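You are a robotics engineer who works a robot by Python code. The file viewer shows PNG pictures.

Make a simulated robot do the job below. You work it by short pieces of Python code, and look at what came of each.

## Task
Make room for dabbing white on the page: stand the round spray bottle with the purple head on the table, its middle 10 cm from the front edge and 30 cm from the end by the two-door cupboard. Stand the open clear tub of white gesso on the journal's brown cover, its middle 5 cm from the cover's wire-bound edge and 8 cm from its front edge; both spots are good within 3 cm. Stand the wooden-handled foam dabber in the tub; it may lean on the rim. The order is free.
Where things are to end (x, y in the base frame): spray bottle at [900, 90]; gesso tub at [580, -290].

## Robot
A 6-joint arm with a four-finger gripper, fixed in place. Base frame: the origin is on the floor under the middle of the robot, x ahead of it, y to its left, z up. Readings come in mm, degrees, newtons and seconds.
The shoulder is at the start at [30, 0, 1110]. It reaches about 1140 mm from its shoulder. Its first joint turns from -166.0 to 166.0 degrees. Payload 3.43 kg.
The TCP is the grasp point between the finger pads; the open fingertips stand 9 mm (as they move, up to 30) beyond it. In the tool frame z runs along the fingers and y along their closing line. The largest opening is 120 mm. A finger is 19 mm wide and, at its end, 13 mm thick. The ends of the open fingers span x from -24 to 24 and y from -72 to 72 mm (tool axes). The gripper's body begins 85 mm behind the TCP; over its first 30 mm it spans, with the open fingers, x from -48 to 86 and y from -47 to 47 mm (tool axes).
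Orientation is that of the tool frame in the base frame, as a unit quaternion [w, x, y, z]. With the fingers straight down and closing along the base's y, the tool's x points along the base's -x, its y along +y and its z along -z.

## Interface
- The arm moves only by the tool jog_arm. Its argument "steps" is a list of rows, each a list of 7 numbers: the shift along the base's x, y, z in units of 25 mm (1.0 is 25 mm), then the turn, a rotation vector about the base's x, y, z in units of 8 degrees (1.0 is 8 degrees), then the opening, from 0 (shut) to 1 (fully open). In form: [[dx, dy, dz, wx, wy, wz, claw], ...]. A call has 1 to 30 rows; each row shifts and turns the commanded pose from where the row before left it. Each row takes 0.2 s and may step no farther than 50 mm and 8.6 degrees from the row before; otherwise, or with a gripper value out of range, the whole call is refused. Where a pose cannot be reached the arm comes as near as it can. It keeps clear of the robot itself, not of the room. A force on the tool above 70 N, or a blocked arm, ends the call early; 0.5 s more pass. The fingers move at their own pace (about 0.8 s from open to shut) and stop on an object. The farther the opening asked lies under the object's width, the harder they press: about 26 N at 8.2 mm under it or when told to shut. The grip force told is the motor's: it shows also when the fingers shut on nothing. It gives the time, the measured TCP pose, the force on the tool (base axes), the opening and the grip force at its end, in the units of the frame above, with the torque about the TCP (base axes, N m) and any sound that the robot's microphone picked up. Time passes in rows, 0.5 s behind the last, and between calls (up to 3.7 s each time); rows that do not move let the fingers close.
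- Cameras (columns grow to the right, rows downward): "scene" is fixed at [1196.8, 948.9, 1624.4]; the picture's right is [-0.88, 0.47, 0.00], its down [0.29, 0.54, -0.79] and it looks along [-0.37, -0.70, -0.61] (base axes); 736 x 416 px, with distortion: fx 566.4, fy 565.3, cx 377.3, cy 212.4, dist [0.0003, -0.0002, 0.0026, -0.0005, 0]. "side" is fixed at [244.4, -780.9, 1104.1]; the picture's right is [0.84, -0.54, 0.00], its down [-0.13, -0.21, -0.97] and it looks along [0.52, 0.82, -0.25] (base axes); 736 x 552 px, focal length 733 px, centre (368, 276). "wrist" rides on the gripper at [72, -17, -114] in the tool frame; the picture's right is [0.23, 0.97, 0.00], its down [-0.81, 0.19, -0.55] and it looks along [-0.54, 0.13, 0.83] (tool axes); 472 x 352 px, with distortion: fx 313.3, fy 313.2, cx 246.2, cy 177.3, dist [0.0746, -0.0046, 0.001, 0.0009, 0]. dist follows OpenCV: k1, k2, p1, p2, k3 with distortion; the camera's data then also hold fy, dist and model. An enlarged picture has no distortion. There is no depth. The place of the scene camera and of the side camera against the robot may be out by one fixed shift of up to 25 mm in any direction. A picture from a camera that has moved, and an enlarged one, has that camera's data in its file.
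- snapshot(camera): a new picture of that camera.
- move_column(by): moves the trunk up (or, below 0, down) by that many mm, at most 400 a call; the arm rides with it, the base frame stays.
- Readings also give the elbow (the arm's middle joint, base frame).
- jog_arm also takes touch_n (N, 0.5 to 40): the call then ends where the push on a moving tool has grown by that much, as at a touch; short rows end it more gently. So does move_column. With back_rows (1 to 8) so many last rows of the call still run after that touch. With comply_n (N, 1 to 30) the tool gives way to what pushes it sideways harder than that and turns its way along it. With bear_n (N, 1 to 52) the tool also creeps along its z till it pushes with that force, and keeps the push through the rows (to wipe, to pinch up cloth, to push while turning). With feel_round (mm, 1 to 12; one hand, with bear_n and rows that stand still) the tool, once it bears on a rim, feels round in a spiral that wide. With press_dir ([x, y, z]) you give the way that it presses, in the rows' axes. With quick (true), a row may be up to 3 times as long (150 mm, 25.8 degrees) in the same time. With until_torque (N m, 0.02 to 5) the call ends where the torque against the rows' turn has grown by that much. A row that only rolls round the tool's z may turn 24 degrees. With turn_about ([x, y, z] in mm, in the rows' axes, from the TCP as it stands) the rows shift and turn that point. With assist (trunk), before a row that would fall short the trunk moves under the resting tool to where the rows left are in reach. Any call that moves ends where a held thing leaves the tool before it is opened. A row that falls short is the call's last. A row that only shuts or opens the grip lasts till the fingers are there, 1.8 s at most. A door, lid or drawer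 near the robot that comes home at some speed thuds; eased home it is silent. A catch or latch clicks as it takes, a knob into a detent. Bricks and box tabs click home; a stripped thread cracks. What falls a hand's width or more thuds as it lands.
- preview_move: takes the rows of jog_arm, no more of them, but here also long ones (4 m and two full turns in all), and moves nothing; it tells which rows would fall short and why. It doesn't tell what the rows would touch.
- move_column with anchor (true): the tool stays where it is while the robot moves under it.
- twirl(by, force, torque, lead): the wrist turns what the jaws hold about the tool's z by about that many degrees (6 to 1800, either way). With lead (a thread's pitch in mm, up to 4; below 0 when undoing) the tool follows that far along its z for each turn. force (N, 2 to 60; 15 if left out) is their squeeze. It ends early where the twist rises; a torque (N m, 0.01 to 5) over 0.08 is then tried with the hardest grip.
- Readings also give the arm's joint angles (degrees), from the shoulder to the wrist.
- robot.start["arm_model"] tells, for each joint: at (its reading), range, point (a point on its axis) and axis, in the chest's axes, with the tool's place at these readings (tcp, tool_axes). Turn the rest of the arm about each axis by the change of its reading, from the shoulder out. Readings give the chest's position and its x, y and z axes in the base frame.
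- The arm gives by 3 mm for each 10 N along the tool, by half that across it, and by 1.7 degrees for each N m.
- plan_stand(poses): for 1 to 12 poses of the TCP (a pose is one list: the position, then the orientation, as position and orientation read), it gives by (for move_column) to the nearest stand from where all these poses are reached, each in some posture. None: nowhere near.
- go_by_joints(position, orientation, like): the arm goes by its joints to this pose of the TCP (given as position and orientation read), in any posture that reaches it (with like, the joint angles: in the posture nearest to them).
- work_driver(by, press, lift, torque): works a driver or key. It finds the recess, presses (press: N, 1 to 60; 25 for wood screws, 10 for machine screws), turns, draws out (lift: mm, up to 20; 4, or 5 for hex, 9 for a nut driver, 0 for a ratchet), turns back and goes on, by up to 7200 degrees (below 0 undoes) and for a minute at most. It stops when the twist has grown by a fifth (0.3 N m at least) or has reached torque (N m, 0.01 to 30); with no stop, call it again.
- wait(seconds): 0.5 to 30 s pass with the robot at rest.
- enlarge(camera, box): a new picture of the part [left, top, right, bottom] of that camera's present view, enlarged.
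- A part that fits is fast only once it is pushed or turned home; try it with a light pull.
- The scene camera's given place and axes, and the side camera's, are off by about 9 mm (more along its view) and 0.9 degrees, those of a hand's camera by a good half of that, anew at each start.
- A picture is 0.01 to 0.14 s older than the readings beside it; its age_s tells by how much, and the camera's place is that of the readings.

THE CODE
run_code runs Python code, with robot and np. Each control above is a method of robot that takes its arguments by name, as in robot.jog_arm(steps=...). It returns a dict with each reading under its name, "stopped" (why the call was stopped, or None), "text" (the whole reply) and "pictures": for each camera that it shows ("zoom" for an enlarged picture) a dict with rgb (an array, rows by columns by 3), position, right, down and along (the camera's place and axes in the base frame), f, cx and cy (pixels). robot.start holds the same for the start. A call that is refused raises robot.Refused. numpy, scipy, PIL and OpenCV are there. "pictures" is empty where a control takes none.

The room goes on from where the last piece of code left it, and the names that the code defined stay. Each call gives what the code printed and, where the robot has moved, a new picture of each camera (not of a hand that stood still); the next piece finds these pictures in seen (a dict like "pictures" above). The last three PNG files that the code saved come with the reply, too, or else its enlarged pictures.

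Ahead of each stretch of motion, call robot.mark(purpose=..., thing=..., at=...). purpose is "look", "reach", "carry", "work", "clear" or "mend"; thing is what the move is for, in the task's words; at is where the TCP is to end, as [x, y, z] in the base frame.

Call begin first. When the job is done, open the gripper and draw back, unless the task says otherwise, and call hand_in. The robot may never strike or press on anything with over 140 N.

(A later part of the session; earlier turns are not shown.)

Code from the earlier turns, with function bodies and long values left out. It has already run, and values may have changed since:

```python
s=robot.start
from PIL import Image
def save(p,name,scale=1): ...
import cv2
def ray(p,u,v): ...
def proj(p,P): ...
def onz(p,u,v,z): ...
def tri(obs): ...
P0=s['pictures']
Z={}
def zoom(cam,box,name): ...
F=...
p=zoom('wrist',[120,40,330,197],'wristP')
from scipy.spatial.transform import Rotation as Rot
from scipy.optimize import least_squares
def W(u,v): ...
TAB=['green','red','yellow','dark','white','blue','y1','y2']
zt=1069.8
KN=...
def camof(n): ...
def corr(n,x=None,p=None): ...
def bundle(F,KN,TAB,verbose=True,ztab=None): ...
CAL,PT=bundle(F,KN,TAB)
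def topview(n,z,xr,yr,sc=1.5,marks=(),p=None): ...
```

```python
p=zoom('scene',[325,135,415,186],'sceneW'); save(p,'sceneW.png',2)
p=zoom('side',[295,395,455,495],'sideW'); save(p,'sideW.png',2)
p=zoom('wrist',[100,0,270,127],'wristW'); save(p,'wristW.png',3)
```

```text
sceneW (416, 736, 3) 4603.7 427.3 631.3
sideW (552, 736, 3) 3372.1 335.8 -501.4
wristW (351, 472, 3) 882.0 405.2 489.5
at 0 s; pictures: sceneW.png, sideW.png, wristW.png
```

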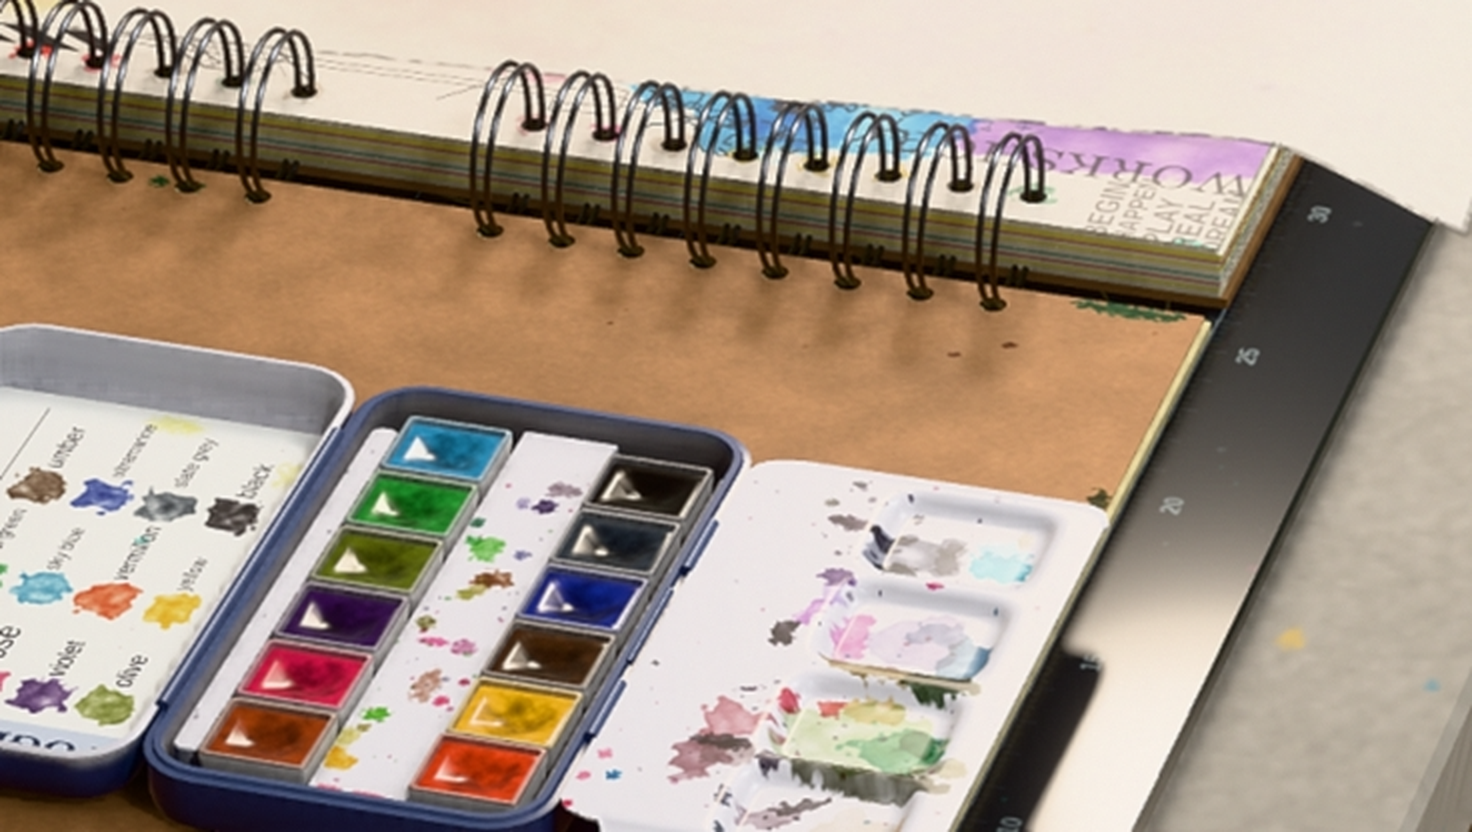

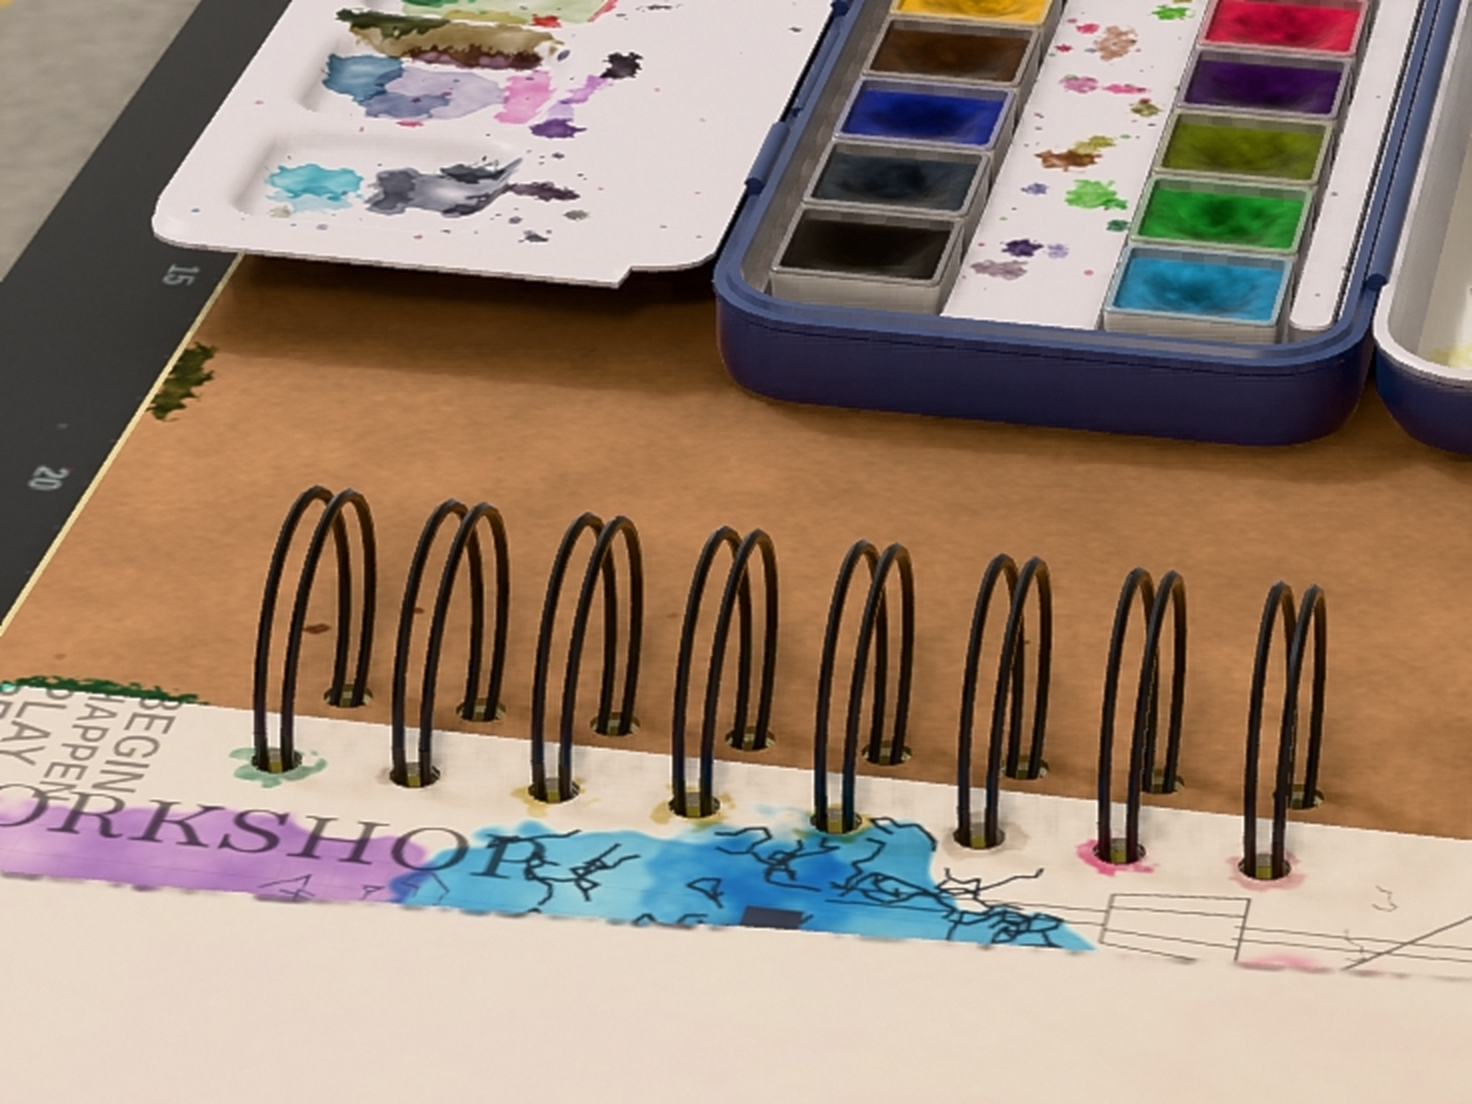

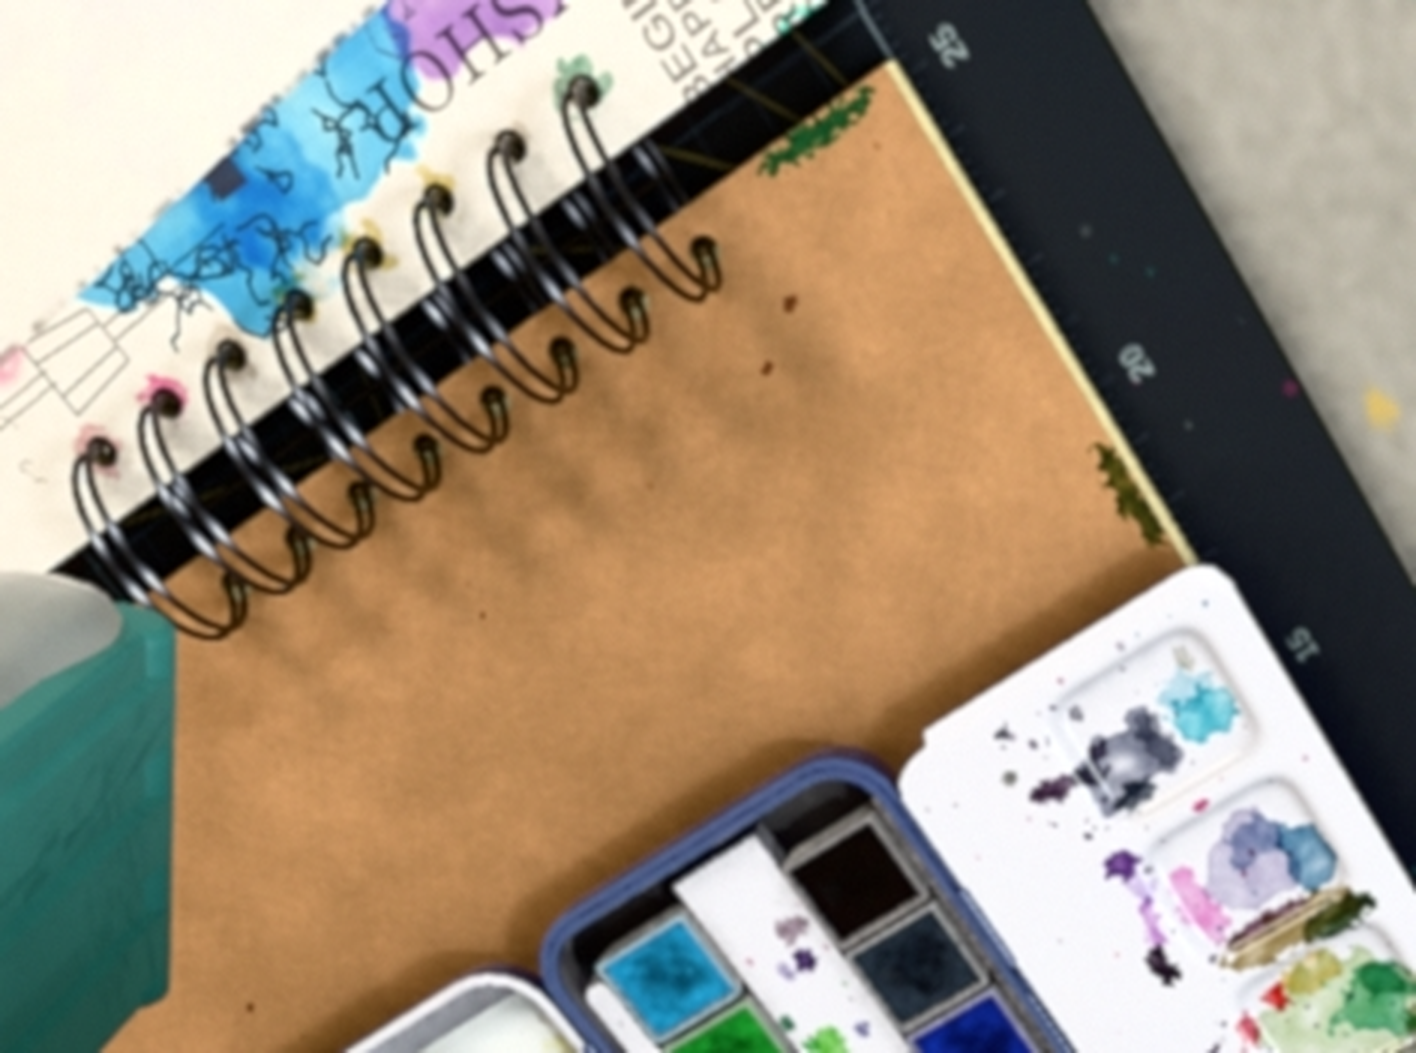

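```python
def S(n,k,u,v): return (n,(u+.5)/k-.5,(v+.5)/k-.5)
F.update({
'h1':[S('sceneW',2,992,303),S('sideW',2,348,696),S('wristW',3,704,251)],
'h8':[S('sceneW',2,489,230),S('sideW',2,1299,798),S('wristW',3,231,591)],
't1':[S('sceneW',2,1033,195),S('sideW',2,277,761),S('wristW',3,582,91)],
't8':[S('sceneW',2,535,123),S('sideW',2,1264,867),S('wristW',3,101,451)],
'sp1':[S('sceneW',2,1009,345),S('sideW',2,317,629),S('wristW',3,790,303)],
'sp2':[S('sceneW',2,954,354),S('sideW',2,417,610),S('wristW',3,767,369)],
'ccorner':[S('sceneW',2,1210,319),S('wristW',3,899,58)],
'reddot':[S('sceneW',2,934,586),S('sideW',2,410,124),S('wristW',3,1201,805)],
'gr':[S('sceneW',2,487,548),S('sideW',2,1095,194),S('wristW',3,824,1037)],
'notch':[S('sideW',2,620,285),S('wristW',3,926,729)],
'n20':[S('sceneW',2,1171,505),S('sideW',2,48,478),S('wristW',3,1136,363)],
'n25':[S('sceneW',2,1247,356),S('wristW',3,948,45)],
'n15':[S('sideW',2,180,275),S('wristW',3,1302,644)],
})
CAL,PT=bundle(F,KN,TAB)
bb=PT['h8']-PT['h1'];bb[2]=0;bb/=np.linalg.norm(bb);aa=np.array([-bb[1],bb[0],0])
O=PT['ccorner'].copy();O[2]=0
ab=lambda P:np.array([(P-O)@aa,(P-O)@bb,P[2]])
print('aa',aa*100,'bb',bb*100)
for k in ['h1','h8','t1','t8','notch','n15','n20','n25','pblue','pblack']: print(k,ab(PT[k]))
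print('target',ab(np.array([580,-290,0.])))
zc=PT['sp1'][2]
for z in (778,780,782):
  print(z,[ab(onz(corr('sceneW'),*S('sceneW',2,u,v)[1:],z)) for u,v in [(450,388),(700,425)]],[ab(onz(corr('sideW'),*S('sideW',2,u,v)[1:],z)) for u,v in [(830,330),(1250,368)]],[ab(onz(corr('wristW'),*S('wristW',3,u,v)[1:],z)) for u,v in [(590,893),(790,770)]])
```

```text
cost 29.21925124928358 ztab 759.7686426220957 1.8526749294856475
[[-2.66, -0.69, 0.19, 0.39, -0.42, 0.42], [-2.28, 1.51, -2.64, -0.5, 0.12, 0.58], [-3.0, 3.68, 3.63, -0.5, -0.05, -0.46]] [ -3.3 -11.1  -5.4]
green [665.4 -36.8 759.8] [1.9 2.4 1.8]
red [738.  -40.8 759.7] [2.1 2.5 1.9]
yellow [760.6 -58.8 759.7] [2.2 2.5 1.9]
dark [766.6  29.4 759.9] [2.3 2.7 1.9]
white [769.5  56.7 759.7] [2.3 2.7 1.9]
bend [768.9  85.3 762.5] [2.3 2.8 1.9]
btip [903.8 -47.5 766.2] [2.7 2.8 2.1]
dtop [726.9  38.4 843.8] [2.  2.6 1.5]
blue [810.2 -11.5 759.7] [2.4 2.6 1.9]
pink [ 779.2 -361.5  905.1] [2.1 2.8 1.7]
pblue [ 640.3 -266.5  779.7] [1.7 2.2 1.9]
porange [ 678.8 -176.5  780. ] [1.8 2.2 1.8]
pbrown [ 703.9 -202.8  780.1] [1.8 2.3 1.9]
pblack [ 616.2 -238.5  779.8] [1.6 2.2 1.8]
cumber [ 701.3 -300.7  771.8] [1.8 2.3 2. ]
cblack [ 676.4 -276.3  772.3] [1.8 2.3 1.9]
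csienna [ 743.1 -258.6  772.1] [1.9 2.4 2. ]
colive [ 719.  -233.9  772.2] [1.9 2.3 1.9]
y1 [ 529.1 -172.5  759.8] [1.6 2.1 1.9]
y2 [589.5 -83.  759.8] [1.7 2.2 1.9]
m00 [676.6 -75.4 765.2] [1.9 2.3 1.8]
lid [1010.6  220.7  771.3] [3.5 3.7 2.3]
h1 [ 529.5 -276.1  770.3] [1.5 2.1 1.8]
h8 [ 595.5 -342.   769.8] [1.6 2.3 1.9]
t1 [ 511.4 -294.3  777.5] [1.5 2.1 1.8]
t8 [ 577.  -359.9  777.1] [1.6 2.3 1.9]
sp1 [ 533.6 -262.8  770.2] [1.5 2.1 1.8]
sp2 [ 543.7 -264.9  770.2] [1.5 2.1 1.8]
ccorner [ 498.1 -252.7  770.1] [1.6 2.1 1.9]
reddot [ 589.8 -186.5  781.8] [1.6 2.1 1.7]
gr [ 646.5 -238.9  778.3] [1.7 2.2 1.8]
notch [ 588.8 -231.7  780.3] [1.6 2.1 1.8]
n20 [ 530.6 -210.9  765.5] [1.6 2.1 1.8]
n25 [ 495.2 -246.4  765.3] [1.6 2.1 1.9]
n15 [ 565.7 -175.7  765.5] [1.6 2.1 1.8]
[(('m00', 'sceneT'), np.float64(-2.2)), (('h8', 'wristW'), np.float64(-2.1))]
aa [70.6 70.8  0. ] bb [ 70.8 -70.6   0. ]
h1 [  5.6  38.7 770.3]
h8 [  5.6 132.  769.8]
t1 [-20.1  38.8 777.5]
t8 [-20.1 131.6 777.1]
notch [ 79.   49.4 780.3]
n15 [102.3  -6.5 765.5]
n20 [ 52.5  -6.5 765.5]
n25 [  2.4  -6.5 765.3]
pblue [ 90.6 110.4 779.7]
pblack [ 93.4  73.6 779.8]
target [31.4 84.3  0. ]
778 [array([ 69.6, 117.2, 778. ]), array([ 69.1,  72.4, 778. ])] [array([ 77.5,  72.7, 778. ]), array([ 77.2, 117.6, 778. ])] [array([ 73.1, 112.8, 778. ]), array([ 73.5,  72.2, 778. ])]
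780 [array([ 72.6, 116.1, 780. ]), array([ 72.1,  71.4, 780. ])] [array([ 73.5,  73.5, 780. ]), array([ 73.1, 118.1, 780. ])] [array([ 72.7, 112. , 780. ]), array([ 73.1,  71.6, 780. ])]
782 [array([ 75.6, 115. , 782. ]), array([ 75.1,  70.4, 782. ])] [array([ 69.4,  74.3, 782. ]), array([ 69.1, 118.6, 782. ])] [array([ 72.2, 111.1, 782. ]), array([ 72.7,  70.9, 782. ])]
at 0 s; pictures: none, as the robot has not moved
```

```python
p=zoom('side',[395,280,495,355],'sideT2'); save(p,'a.png',2)
p=zoom('scene',[285,193,365,243],'sceneT2'); save(p,'b.png',2)
p=zoom('side',[520,245,660,350],'sideB2'); save(p,'c.png',2)
```

```text
sideT2 (552, 736, 3) 5395.4 -198.7 -29.4
sceneT2 (416, 736, 3) 4702.2 802.1 161.7
sideB2 (552, 736, 3) 3853.9 -799.1 163.0
at 0 s; pictures: b.png, sideB2.png, c.png
```

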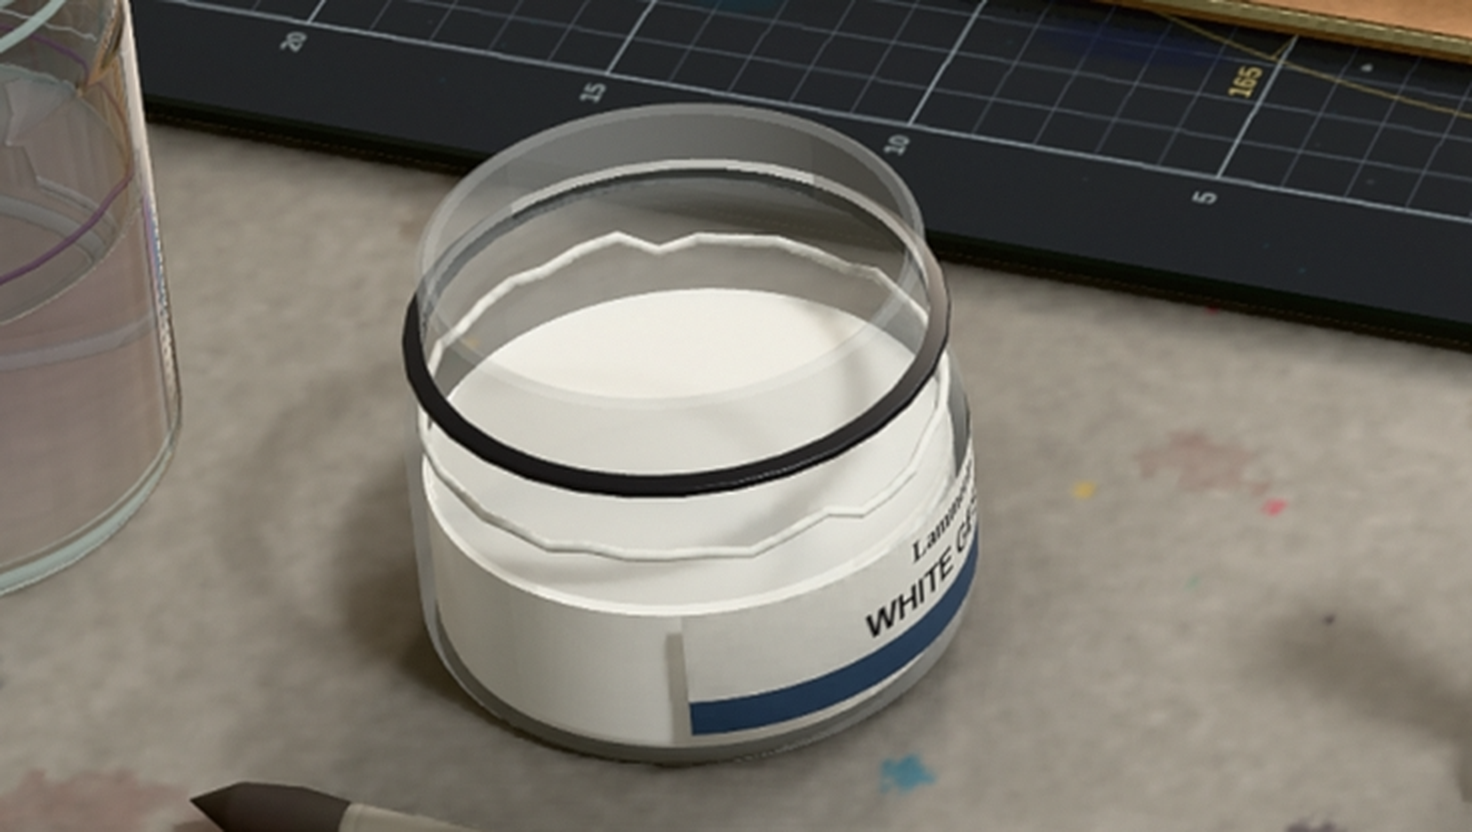

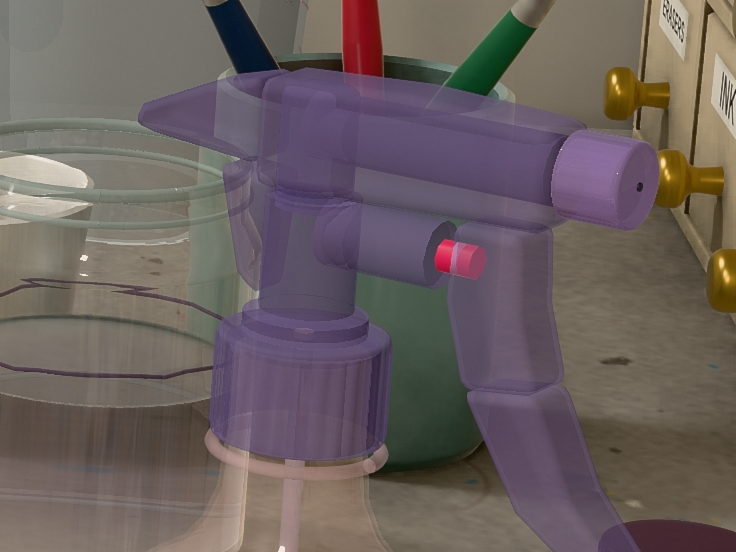

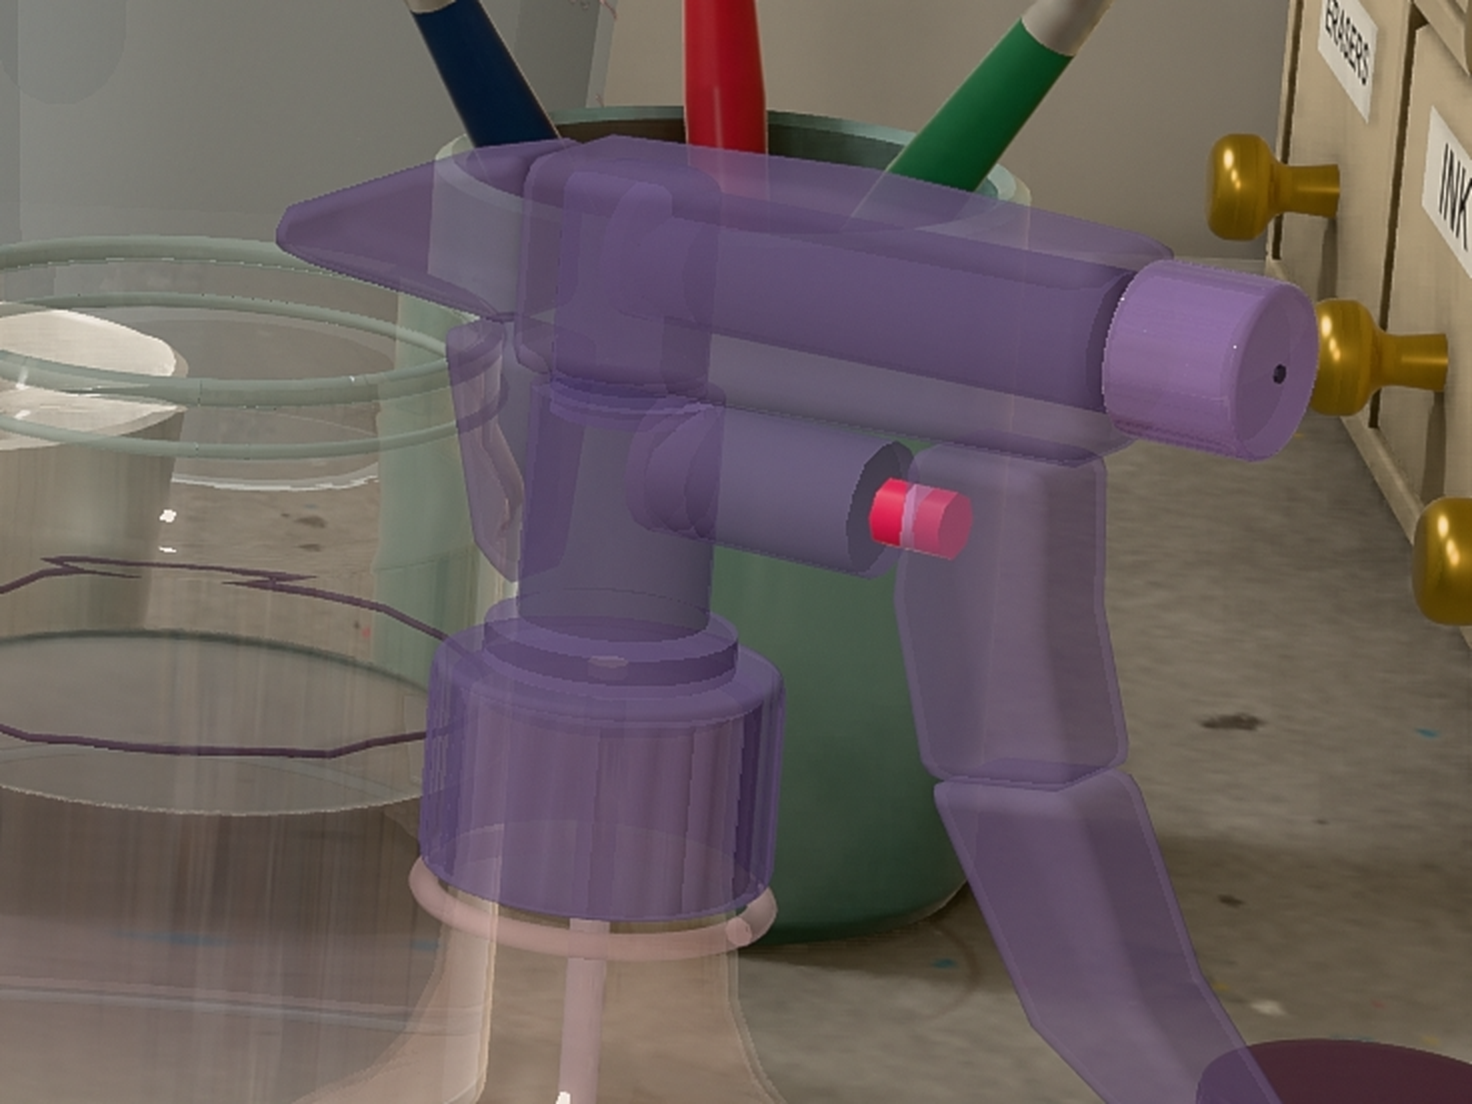

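View /workdir/runs/start0/a.png

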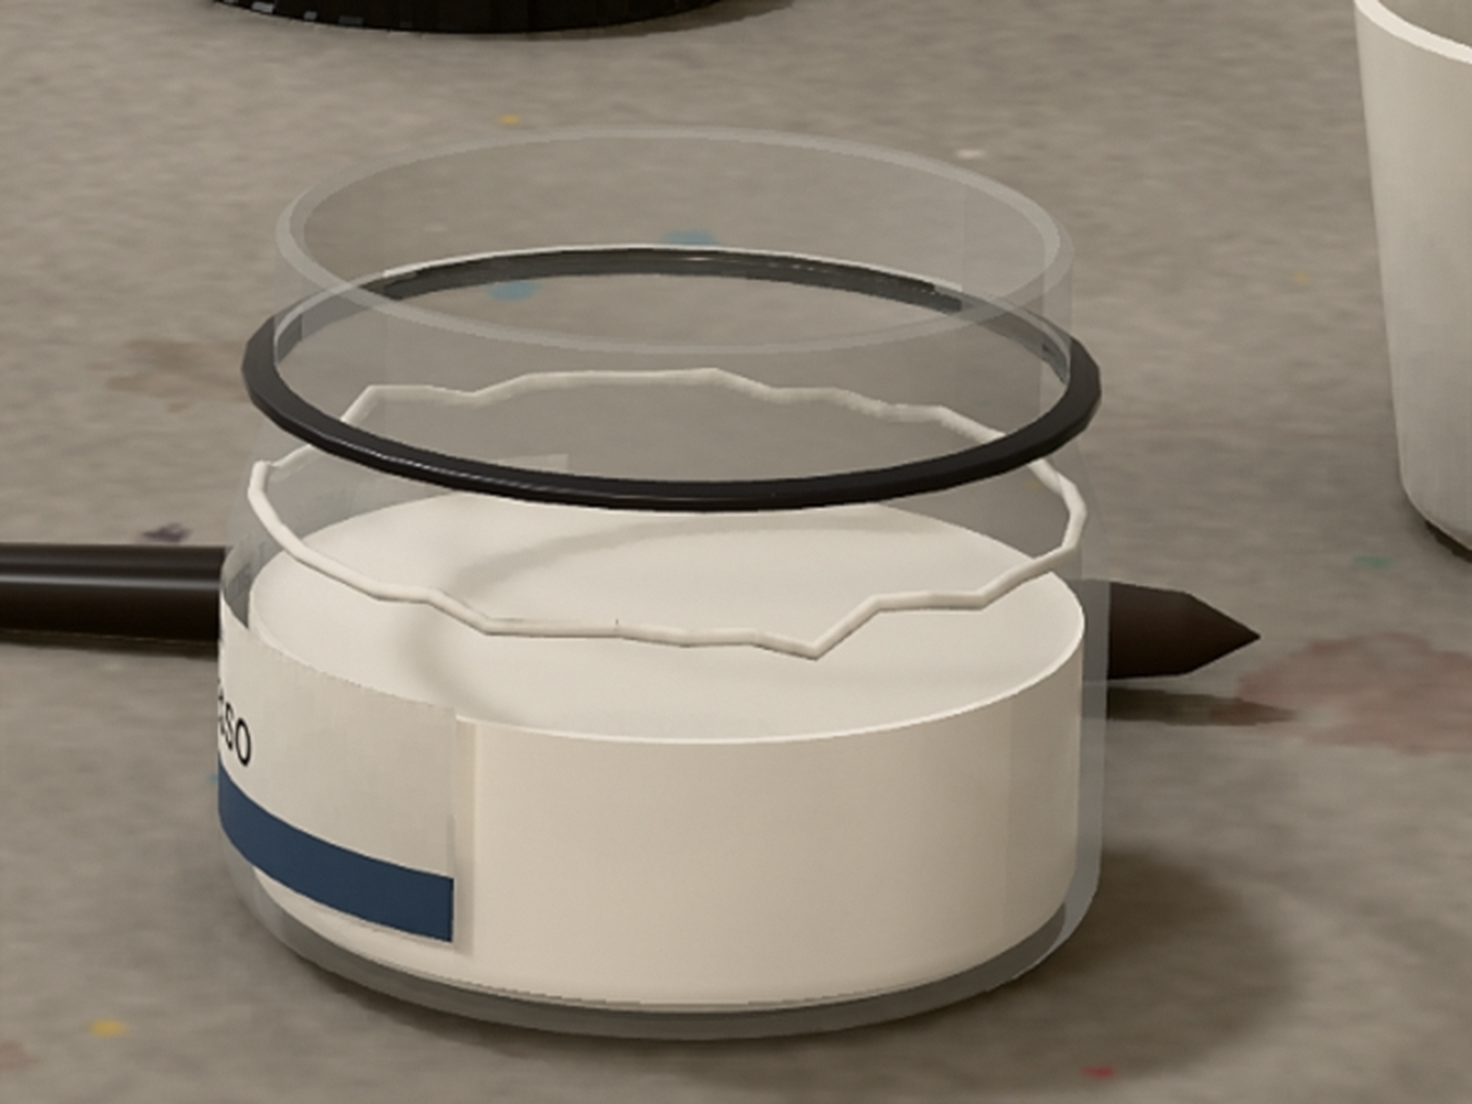

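```python
def T(*obs): return tri([(corr(n),u,v) for n,u,v in obs])
def wid(n,P,px): 
    p=corr(n);q=P-p['position'];al=q@p['along'];x=(q@p['right'])/al
    return px*al/p['f']/np.sqrt(1+x*x)
def onaxis(n,u,v,xy):
    o,d=ray(corr(n),u,v);t=((np.array(xy[:2])-o[:2])@d[:2])/(d[:2]@d[:2]);return o+t*d
rim,e=T(S('sideT2',2,675,239),S('sceneT2',2,671,255));print('rim',rim,e,wid('sideT2',rim,797/2),wid('sceneT2',rim,506/2))
ring,e=T(S('sideT2',2,672,379),S('sceneT2',2,677,331));print('ring',ring,e,wid('sideT2',ring,857/2),wid('sceneT2',ring,548/2))
g=onaxis(*S('sideT2',2,667,613),rim);print('gesso',g,wid('sideT2',g,833/2),'body',wid('sideT2',g,888/2))
print('bottom front',onz(corr('sideT2'),*S('sideT2',2,660,1038)[1:],760))
# bottle
col,e=T(S('sideB2',2,607,672),('sceneB',251,175));print('collar top',col,e,wid('sideB2',col,357/2),wid('sceneB',col,68))
cb,e=T(S('sideB2',2,592,895),('sceneB',256,213));print('collar bottom',cb,e)
nz,e=T(S('sideB2',2,1210,360),('sceneB',177,53));print('nozzle',nz,e,wid('sideB2',nz,180/2))
tl,e=T(S('sideB2',2,280,228),('sceneB',284,132));print('tail',tl,e)
tr,e=T(('sideB',497,338),('sceneB',184,183));print('trigger tip',tr,e)
print('top',onaxis(*S('sideB2',2,640,155),col))
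print('head dir',np.degrees(np.arctan2(*(nz-tl)[[1,0]])))
bw,e=T(('sideB',324,408),('sceneB',268,322));print('belly',bw,e,wid('sideB',bw,240),wid('sceneB',bw,184))
# dabber
dt=PT['dtop'];print('dtop',dt)
db,e=T(('sideT',130,331),('sceneT',579,283));print('dbase',db,e,wid('sideT',db,83))
for v,u0,u1 in [(115,117,139),(130,101,154),(148,96,159),(170,99,157),(200,106,151),(230,109,149),(290,111,148),(315,90,169),(350,90,171)]:
    q=onaxis('sideT',(u0+u1)/2,v,dt);print(q,round(wid('sideT',q,u1-u0),1))
jr,e=T(('sideB',236,118),('sceneA',223,241));print('jar rim',jr,e,wid('sceneA',jr,78))
print('brush tips',T(('side0',547,215),('sceneA',173,220)),T(('side0',586,205),('sceneA',51,279)),T(('side0',646,215),('sceneA',56,195)))
print('cup',T(('sideB',164,130),('sceneA',200,368)))
print('jug',T(('side0',548,200),('scene0',183,264)))
```

```text
rim [820.6 -61.  823. ] [0.2, 0.2] 71.32502005601663 70.85726613143888
ring [820.8 -60.7 809.8] [0.1, 0.1] 76.98885704213083 77.19670405910843
gesso [820.6 -61.  787.7] 75.24497702458903 body 80.21313277051027
bottom front [798.5 -88.7 760. ]
collar top [ 773.9 -332.   883.8] [0.1, 0.1] 31.609753373411532 31.372401055000424
collar bottom [ 773.  -333.   862.7] [0.3, 0.3]
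nozzle [ 784.5 -386.6  924.5] [0.8, 0.8] 14.48984949797876
tail [ 766.7 -297.   920.4] [1.3, 1.3]
trigger tip [ 786.2 -396.8  850.8] [0.5, 0.5]
top [ 773.7 -331.8  932.7]
head dir -78.76538068231804
belly [ 774.1 -332.   803.9] [0.4, 0.4] 87.6206676839629 87.7109270874777
dtop [726.9  38.4 843.8]
dbase [726.1  38.4 768.2] [0.2, 0.2] 28.116896369436013
[727.1  38.3 843.8] 7.3
[726.8  38.4 838.6] 17.6
[726.7  38.5 832.4] 21.0
[726.8  38.5 824.8] 19.4
[726.7  38.5 814.3] 15.1
[726.7  38.5 803.8] 13.4
[726.5  38.6 782.6] 12.5
[726.4  38.7 773.7] 26.7
[726.5  38.7 761.2] 27.5
jar rim [ 909.9 -148.5  857.1] [1.2, 1.2] 73.8519828568727
brush tips (array([ 962.6, -106.5,  923.4]), [0.4, 0.4]) (array([1080.7,  -71.4,  921.7]), [0.9, 0.9]) (array([1046. , -197.3,  926.5]), [2.4, 2.4])
cup (array([979.6, -28.6, 814.1]), [0.6, 0.6])
jug (array([1153.4,   73.4,  903.4]), [0.1, 0.1])
at 0 s; pictures: none, as the robot has not moved
```

```python
def onx(n,u,v,x):
    o,d=ray(corr(n),u,v);return o+d*(x-o[0])/d[0]
for u,v in [(293,150),(343,251),(340,325)]: print(onx('sceneG',u,v,539)-np.array(s['position']))
for u,v in [(372,131),(374,322),(86,168),(97,326)]: print(onx('sideG',u,v,486)-np.array(s['position']))
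AB=lambda a,b,z:O+a*aa+b*bb+np.array([0,0,z])
for nm,u,v,z in [('lid corner',203,122,781),('lid far',114,252,781),('lid hinge',335,145,781),('tin far',340,299,780),('cover far',520,366,770),('flap',612,186,781)]:
    print(nm,ab(onz(corr('sceneP'),u,v,z)))
R0=Rot.from_quat([0,1,0,0])
def Ryaw(y): return Rot.from_euler('z',y,degrees=True)*R0
def quat(R): q=R.as_quat();return [q[3],q[0],q[1],q[2]]
def Rof(r): q=r['orientation'];return Rot.from_quat([q[1],q[2],q[3],q[0]])
LAST=s
def curve(pts,rad):
    pts=[np.array(p,float) for p in pts];out=[pts[0]]
    for i in range(1,len(pts)-1):
        a,b,c=pts[i-1:i+2];la=np.linalg.norm(a-b);lc=np.linalg.norm(c-b)
        ra=min(rad,la*(.7 if i==1 else .5));rc=min(rad,lc*(.7 if i==len(pts)-2 else .5))
        p0=b+(a-b)/la*ra;p2=b+(c-b)/lc*rc
        for t in np.linspace(0,1,20): out.append((1-t)**2*p0+2*t*(1-t)*b+t*t*p2)
    out.append(pts[-1]);out=np.array(out)
    return out,np.r_[0,np.cumsum(np.linalg.norm(np.diff(out,axis=0),axis=1))]
def plan(pts,yaw,g0,g1=None,v=40,acc=12,rad=50,rs=(0,1),gs=(0,.8),start=None):
    st=LAST if start is None else start
    if g1 is None: g1=g0
    C,sl=curve([st['position']]+list(pts),rad);L=sl[-1]
    rv=np.degrees((Ryaw(yaw)*Rof(st).inv()).as_rotvec())
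    for n in range(1,61):
        i=np.arange(n);w=np.minimum(np.minimum((i+.6)*acc,(n-i-.4)*acc),v)
        if w.sum()<L: continue
        u=np.r_[0,np.cumsum(w)]/w.sum()
        fr=np.clip((u-rs[0])/(rs[1]-rs[0]),0,1)
        if np.diff(fr).max()*np.linalg.norm(rv)<=8.3: break
    Pn=np.array([np.interp(u*L,sl,C[:,k]) for k in range(3)]).T
    g=g0+(g1-g0)*np.clip((u[1:]-gs[0])/(gs[1]-gs[0]),0,1)
    rows=np.c_[np.diff(Pn,axis=0)/25,np.outer(np.diff(fr),rv)/8,g/120]
    return rows.tolist(),Pn
def show(r):
    print({k:r.get(k) for k in ['stopped','position','orientation','ft_force','torque','grip_width','finger_force','joint angles']})
    for l in r['text'].split('\n'):
        if l.split(':')[0] not in ('clock','position','orientation','ft_force','torque','grip_width','finger_force','joint angles','elbow','chest position','chest axes','trunk travel left (down, up)'): print('  >',l)
def jog(rows,**k):
    global LAST
    LAST=robot.jog_arm(steps=rows,**k);show(LAST);return LAST
poses=[list(AB(45,100,804))+quat(Ryaw(-45)),[774,-332,892]+quat(Ryaw(-79)),[774,-332,1030]+quat(Ryaw(-79)),[900,90,882]+quat(Ryaw(-45)),[900,90,1000]+quat(Ryaw(-45)),[821,-61,800]+quat(Ryaw(-45)),list(AB(50,82,810))+quat(Ryaw(45)),[727,38,853]+quat(Ryaw(45))]
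print(robot.plan_stand(poses=[[float(x) for x in p] for p in poses])['text'])
rows,Pn=plan([AB(42,100,930),AB(42,100,850)],-45,120,0,v=45,rad=70,rs=(0,.85),gs=(0,.6))
print(len(rows),Pn);print(robot.preview_move(steps=rows)['text'])
```

```text
[26.2 33.2 89. ]
[26.2 77.  58.4]
[26.2 76.5 24.8]
[-26.8 -79.2  55.5]
[-26.8 -76.7  22.2]
[-26.8  65.8  56.2]
[-26.8  65.3  22.6]
lid corner [ 80.  198.6 781. ]
lid far [194.  197.3 781. ]
lid hinge [ 82.2 131.7 781. ]
tin far [199.7  88.2 780. ]
cover far [212.8   1.8 770. ]
flap [ 80.7  -2.6 781. ]
by: None
10 [[ 512.8 -196.5 1078.8]
 [ 515.7 -199.8 1073.7]
 [ 523.5 -208.6 1060.2]
 [ 536.2 -222.9 1038.3]
 [ 553.7 -242.8 1007.9]
 [ 571.8 -263.3  976.1]
 [ 587.2 -280.7  941.2]
 [ 596.4 -291.2  903.5]
 [ 598.5 -293.6  874.6]
 [ 598.6 -293.6  856.7]
 [ 598.6 -293.6  850. ]]
every row is in reach
at 0 s; pictures: scene, wrist, side
```

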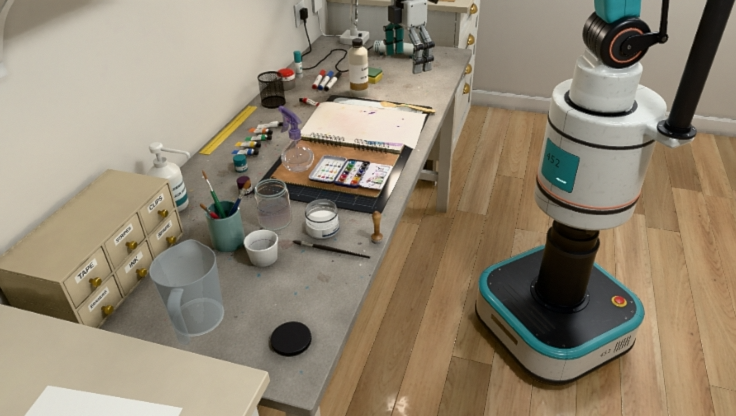

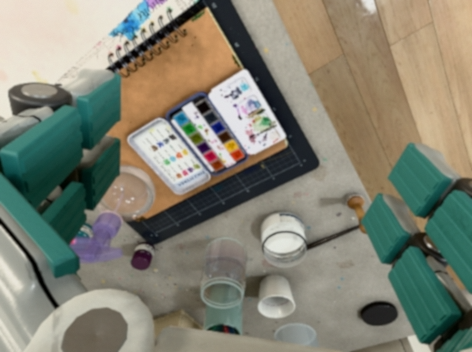

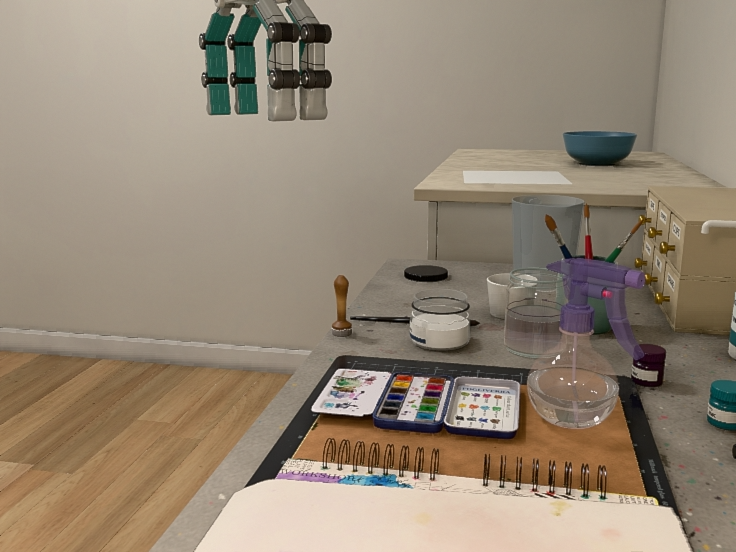

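```python
def ps(*P): return robot.plan_stand(poses=[[float(x) for x in p] for p in P])['text']
for p in poses: print(np.array(p[:3]),ps(p))
for z in (800,850,882,920,960,1000):
    print(z,[ps([x,90,z]+quat(Ryaw(-45))) for x in (840,860,880,900)])
print(s['arm_model'])
```

```text
[ 600.7 -291.5  804. ] by: 0.0
[ 774 -332  892] by: 0.0
[ 774 -332 1030] by: 100.0
[900  90 882] by: None
[ 900   90 1000] by: None
[821 -61 800] by: 0.0
[ 591.5 -275.2  810. ] by: 0.0
[727  38 853] by: 0.0
800 ['by: 0.0', 'by: 0.0', 'by: None', 'by: None']
850 ['by: 0.0', 'by: 0.0', 'by: None', 'by: None']
882 ['by: 0.0', 'by: 0.0', 'by: None', 'by: None']
920 ['by: 0.0', 'by: 0.0', 'by: None', 'by: None']
960 ['by: 0.0', 'by: 0.0', 'by: None', 'by: None']
1000 ['by: 100.0', 'by: 100.0', 'by: None', 'by: None']
{'at': [22.41, 11.94, 0.0, 120.25, 0.02, 89.93, -22.43], 'range': [[-164.0, 164.0], [-52.0, 84.0], [0.0, 0.0], [28.0, 167.0], [-164.0, 164.0], [-115.0, 115.0], [-172.0, 172.0]], 'point': [[27.8, 0.2, -174.2], [27.4, 0.2, 0.8], [51.0, -9.6, 123.0], [106.1, -32.5, 408.0], [413.1, -159.0, 215.3], [505.6, -197.2, 215.5], [505.8, -197.2, 150.5]], 'axis': [[0.0023, -0.0002, -1.0], [0.0, 0.0, 0.0], [0.0, 0.0, 0.0], [0.0, 0.0, 0.0], [0.9245, -0.3813, 0.0022], [0.3813, 0.9244, 0.0011], [0.0036, -0.0003, -1.0]], 'slides': [False, False, False, False, False, False, False], 'tcp': [506.5, -197.2, -27.5], 'tool_axes': [[-1.0, -0.0002, -0.0036], [-0.0002, 1.0, -0.0003], [0.0036, -0.0003, -1.0]]}
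at 0 s; pictures: scene, wrist, side
```

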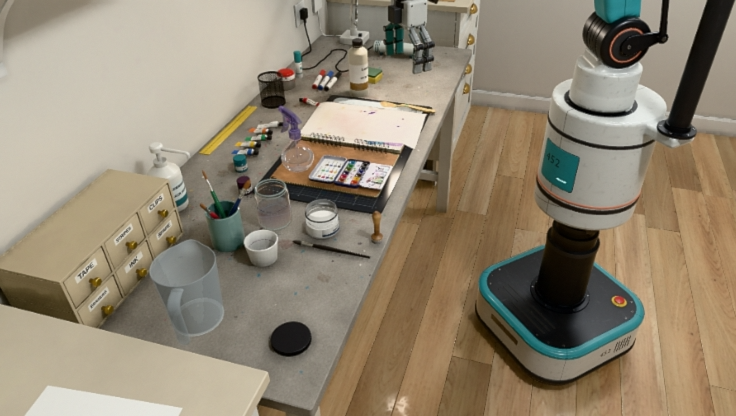

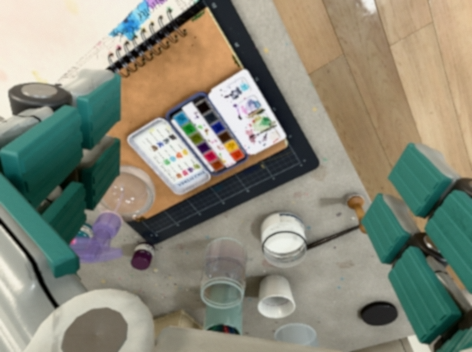

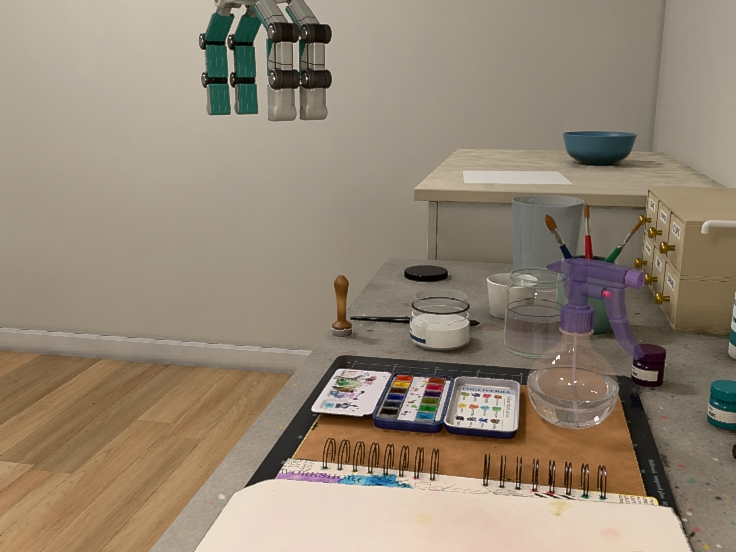

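```python
rows,Pn=plan([AB(44,100,920),AB(44,100,830)],-45,120,0,v=45,rad=70,rs=(0,.85),gs=(0,.55))
robot.mark(purpose='reach',thing="paint tin that crowds the gesso tub's spot on the journal's cover",at=[float(x) for x in AB(44,100,802)])
r=jog(rows)
p=zoom('side',[330,330,530,480],'sideG1'); save(p,'a.png',2)
p=zoom('scene',[310,110,420,180],'sceneG1'); save(p,'b.png',2)
import os
for f in ('sideG1.png','sceneG1.png'): os.remove(f)
```

```text
{'stopped': None, 'position': [597.4, -294.0, 832.9], 'orientation': [0.0, 0.382, 0.924, 0.0], 'ft_force': [0.1, 0.2, 0.1], 'torque': [0.02, -0.02, -0.04], 'grip_width': 0.1, 'finger_force': 22.1, 'joint angles': [27.4, 48.1, 0.0, 143.9, 0.0, 89.8, 17.5]}
  > joints allow a turn about the tool's z of: [150.0, -190.0]
sideG1 (552, 736, 3) 2697.7 139.8 -198.7
sceneG1 (416, 736, 3) 3350.1 440.6 607.8
at 3 s; pictures: scene, wrist, side, a.png, b.png
```

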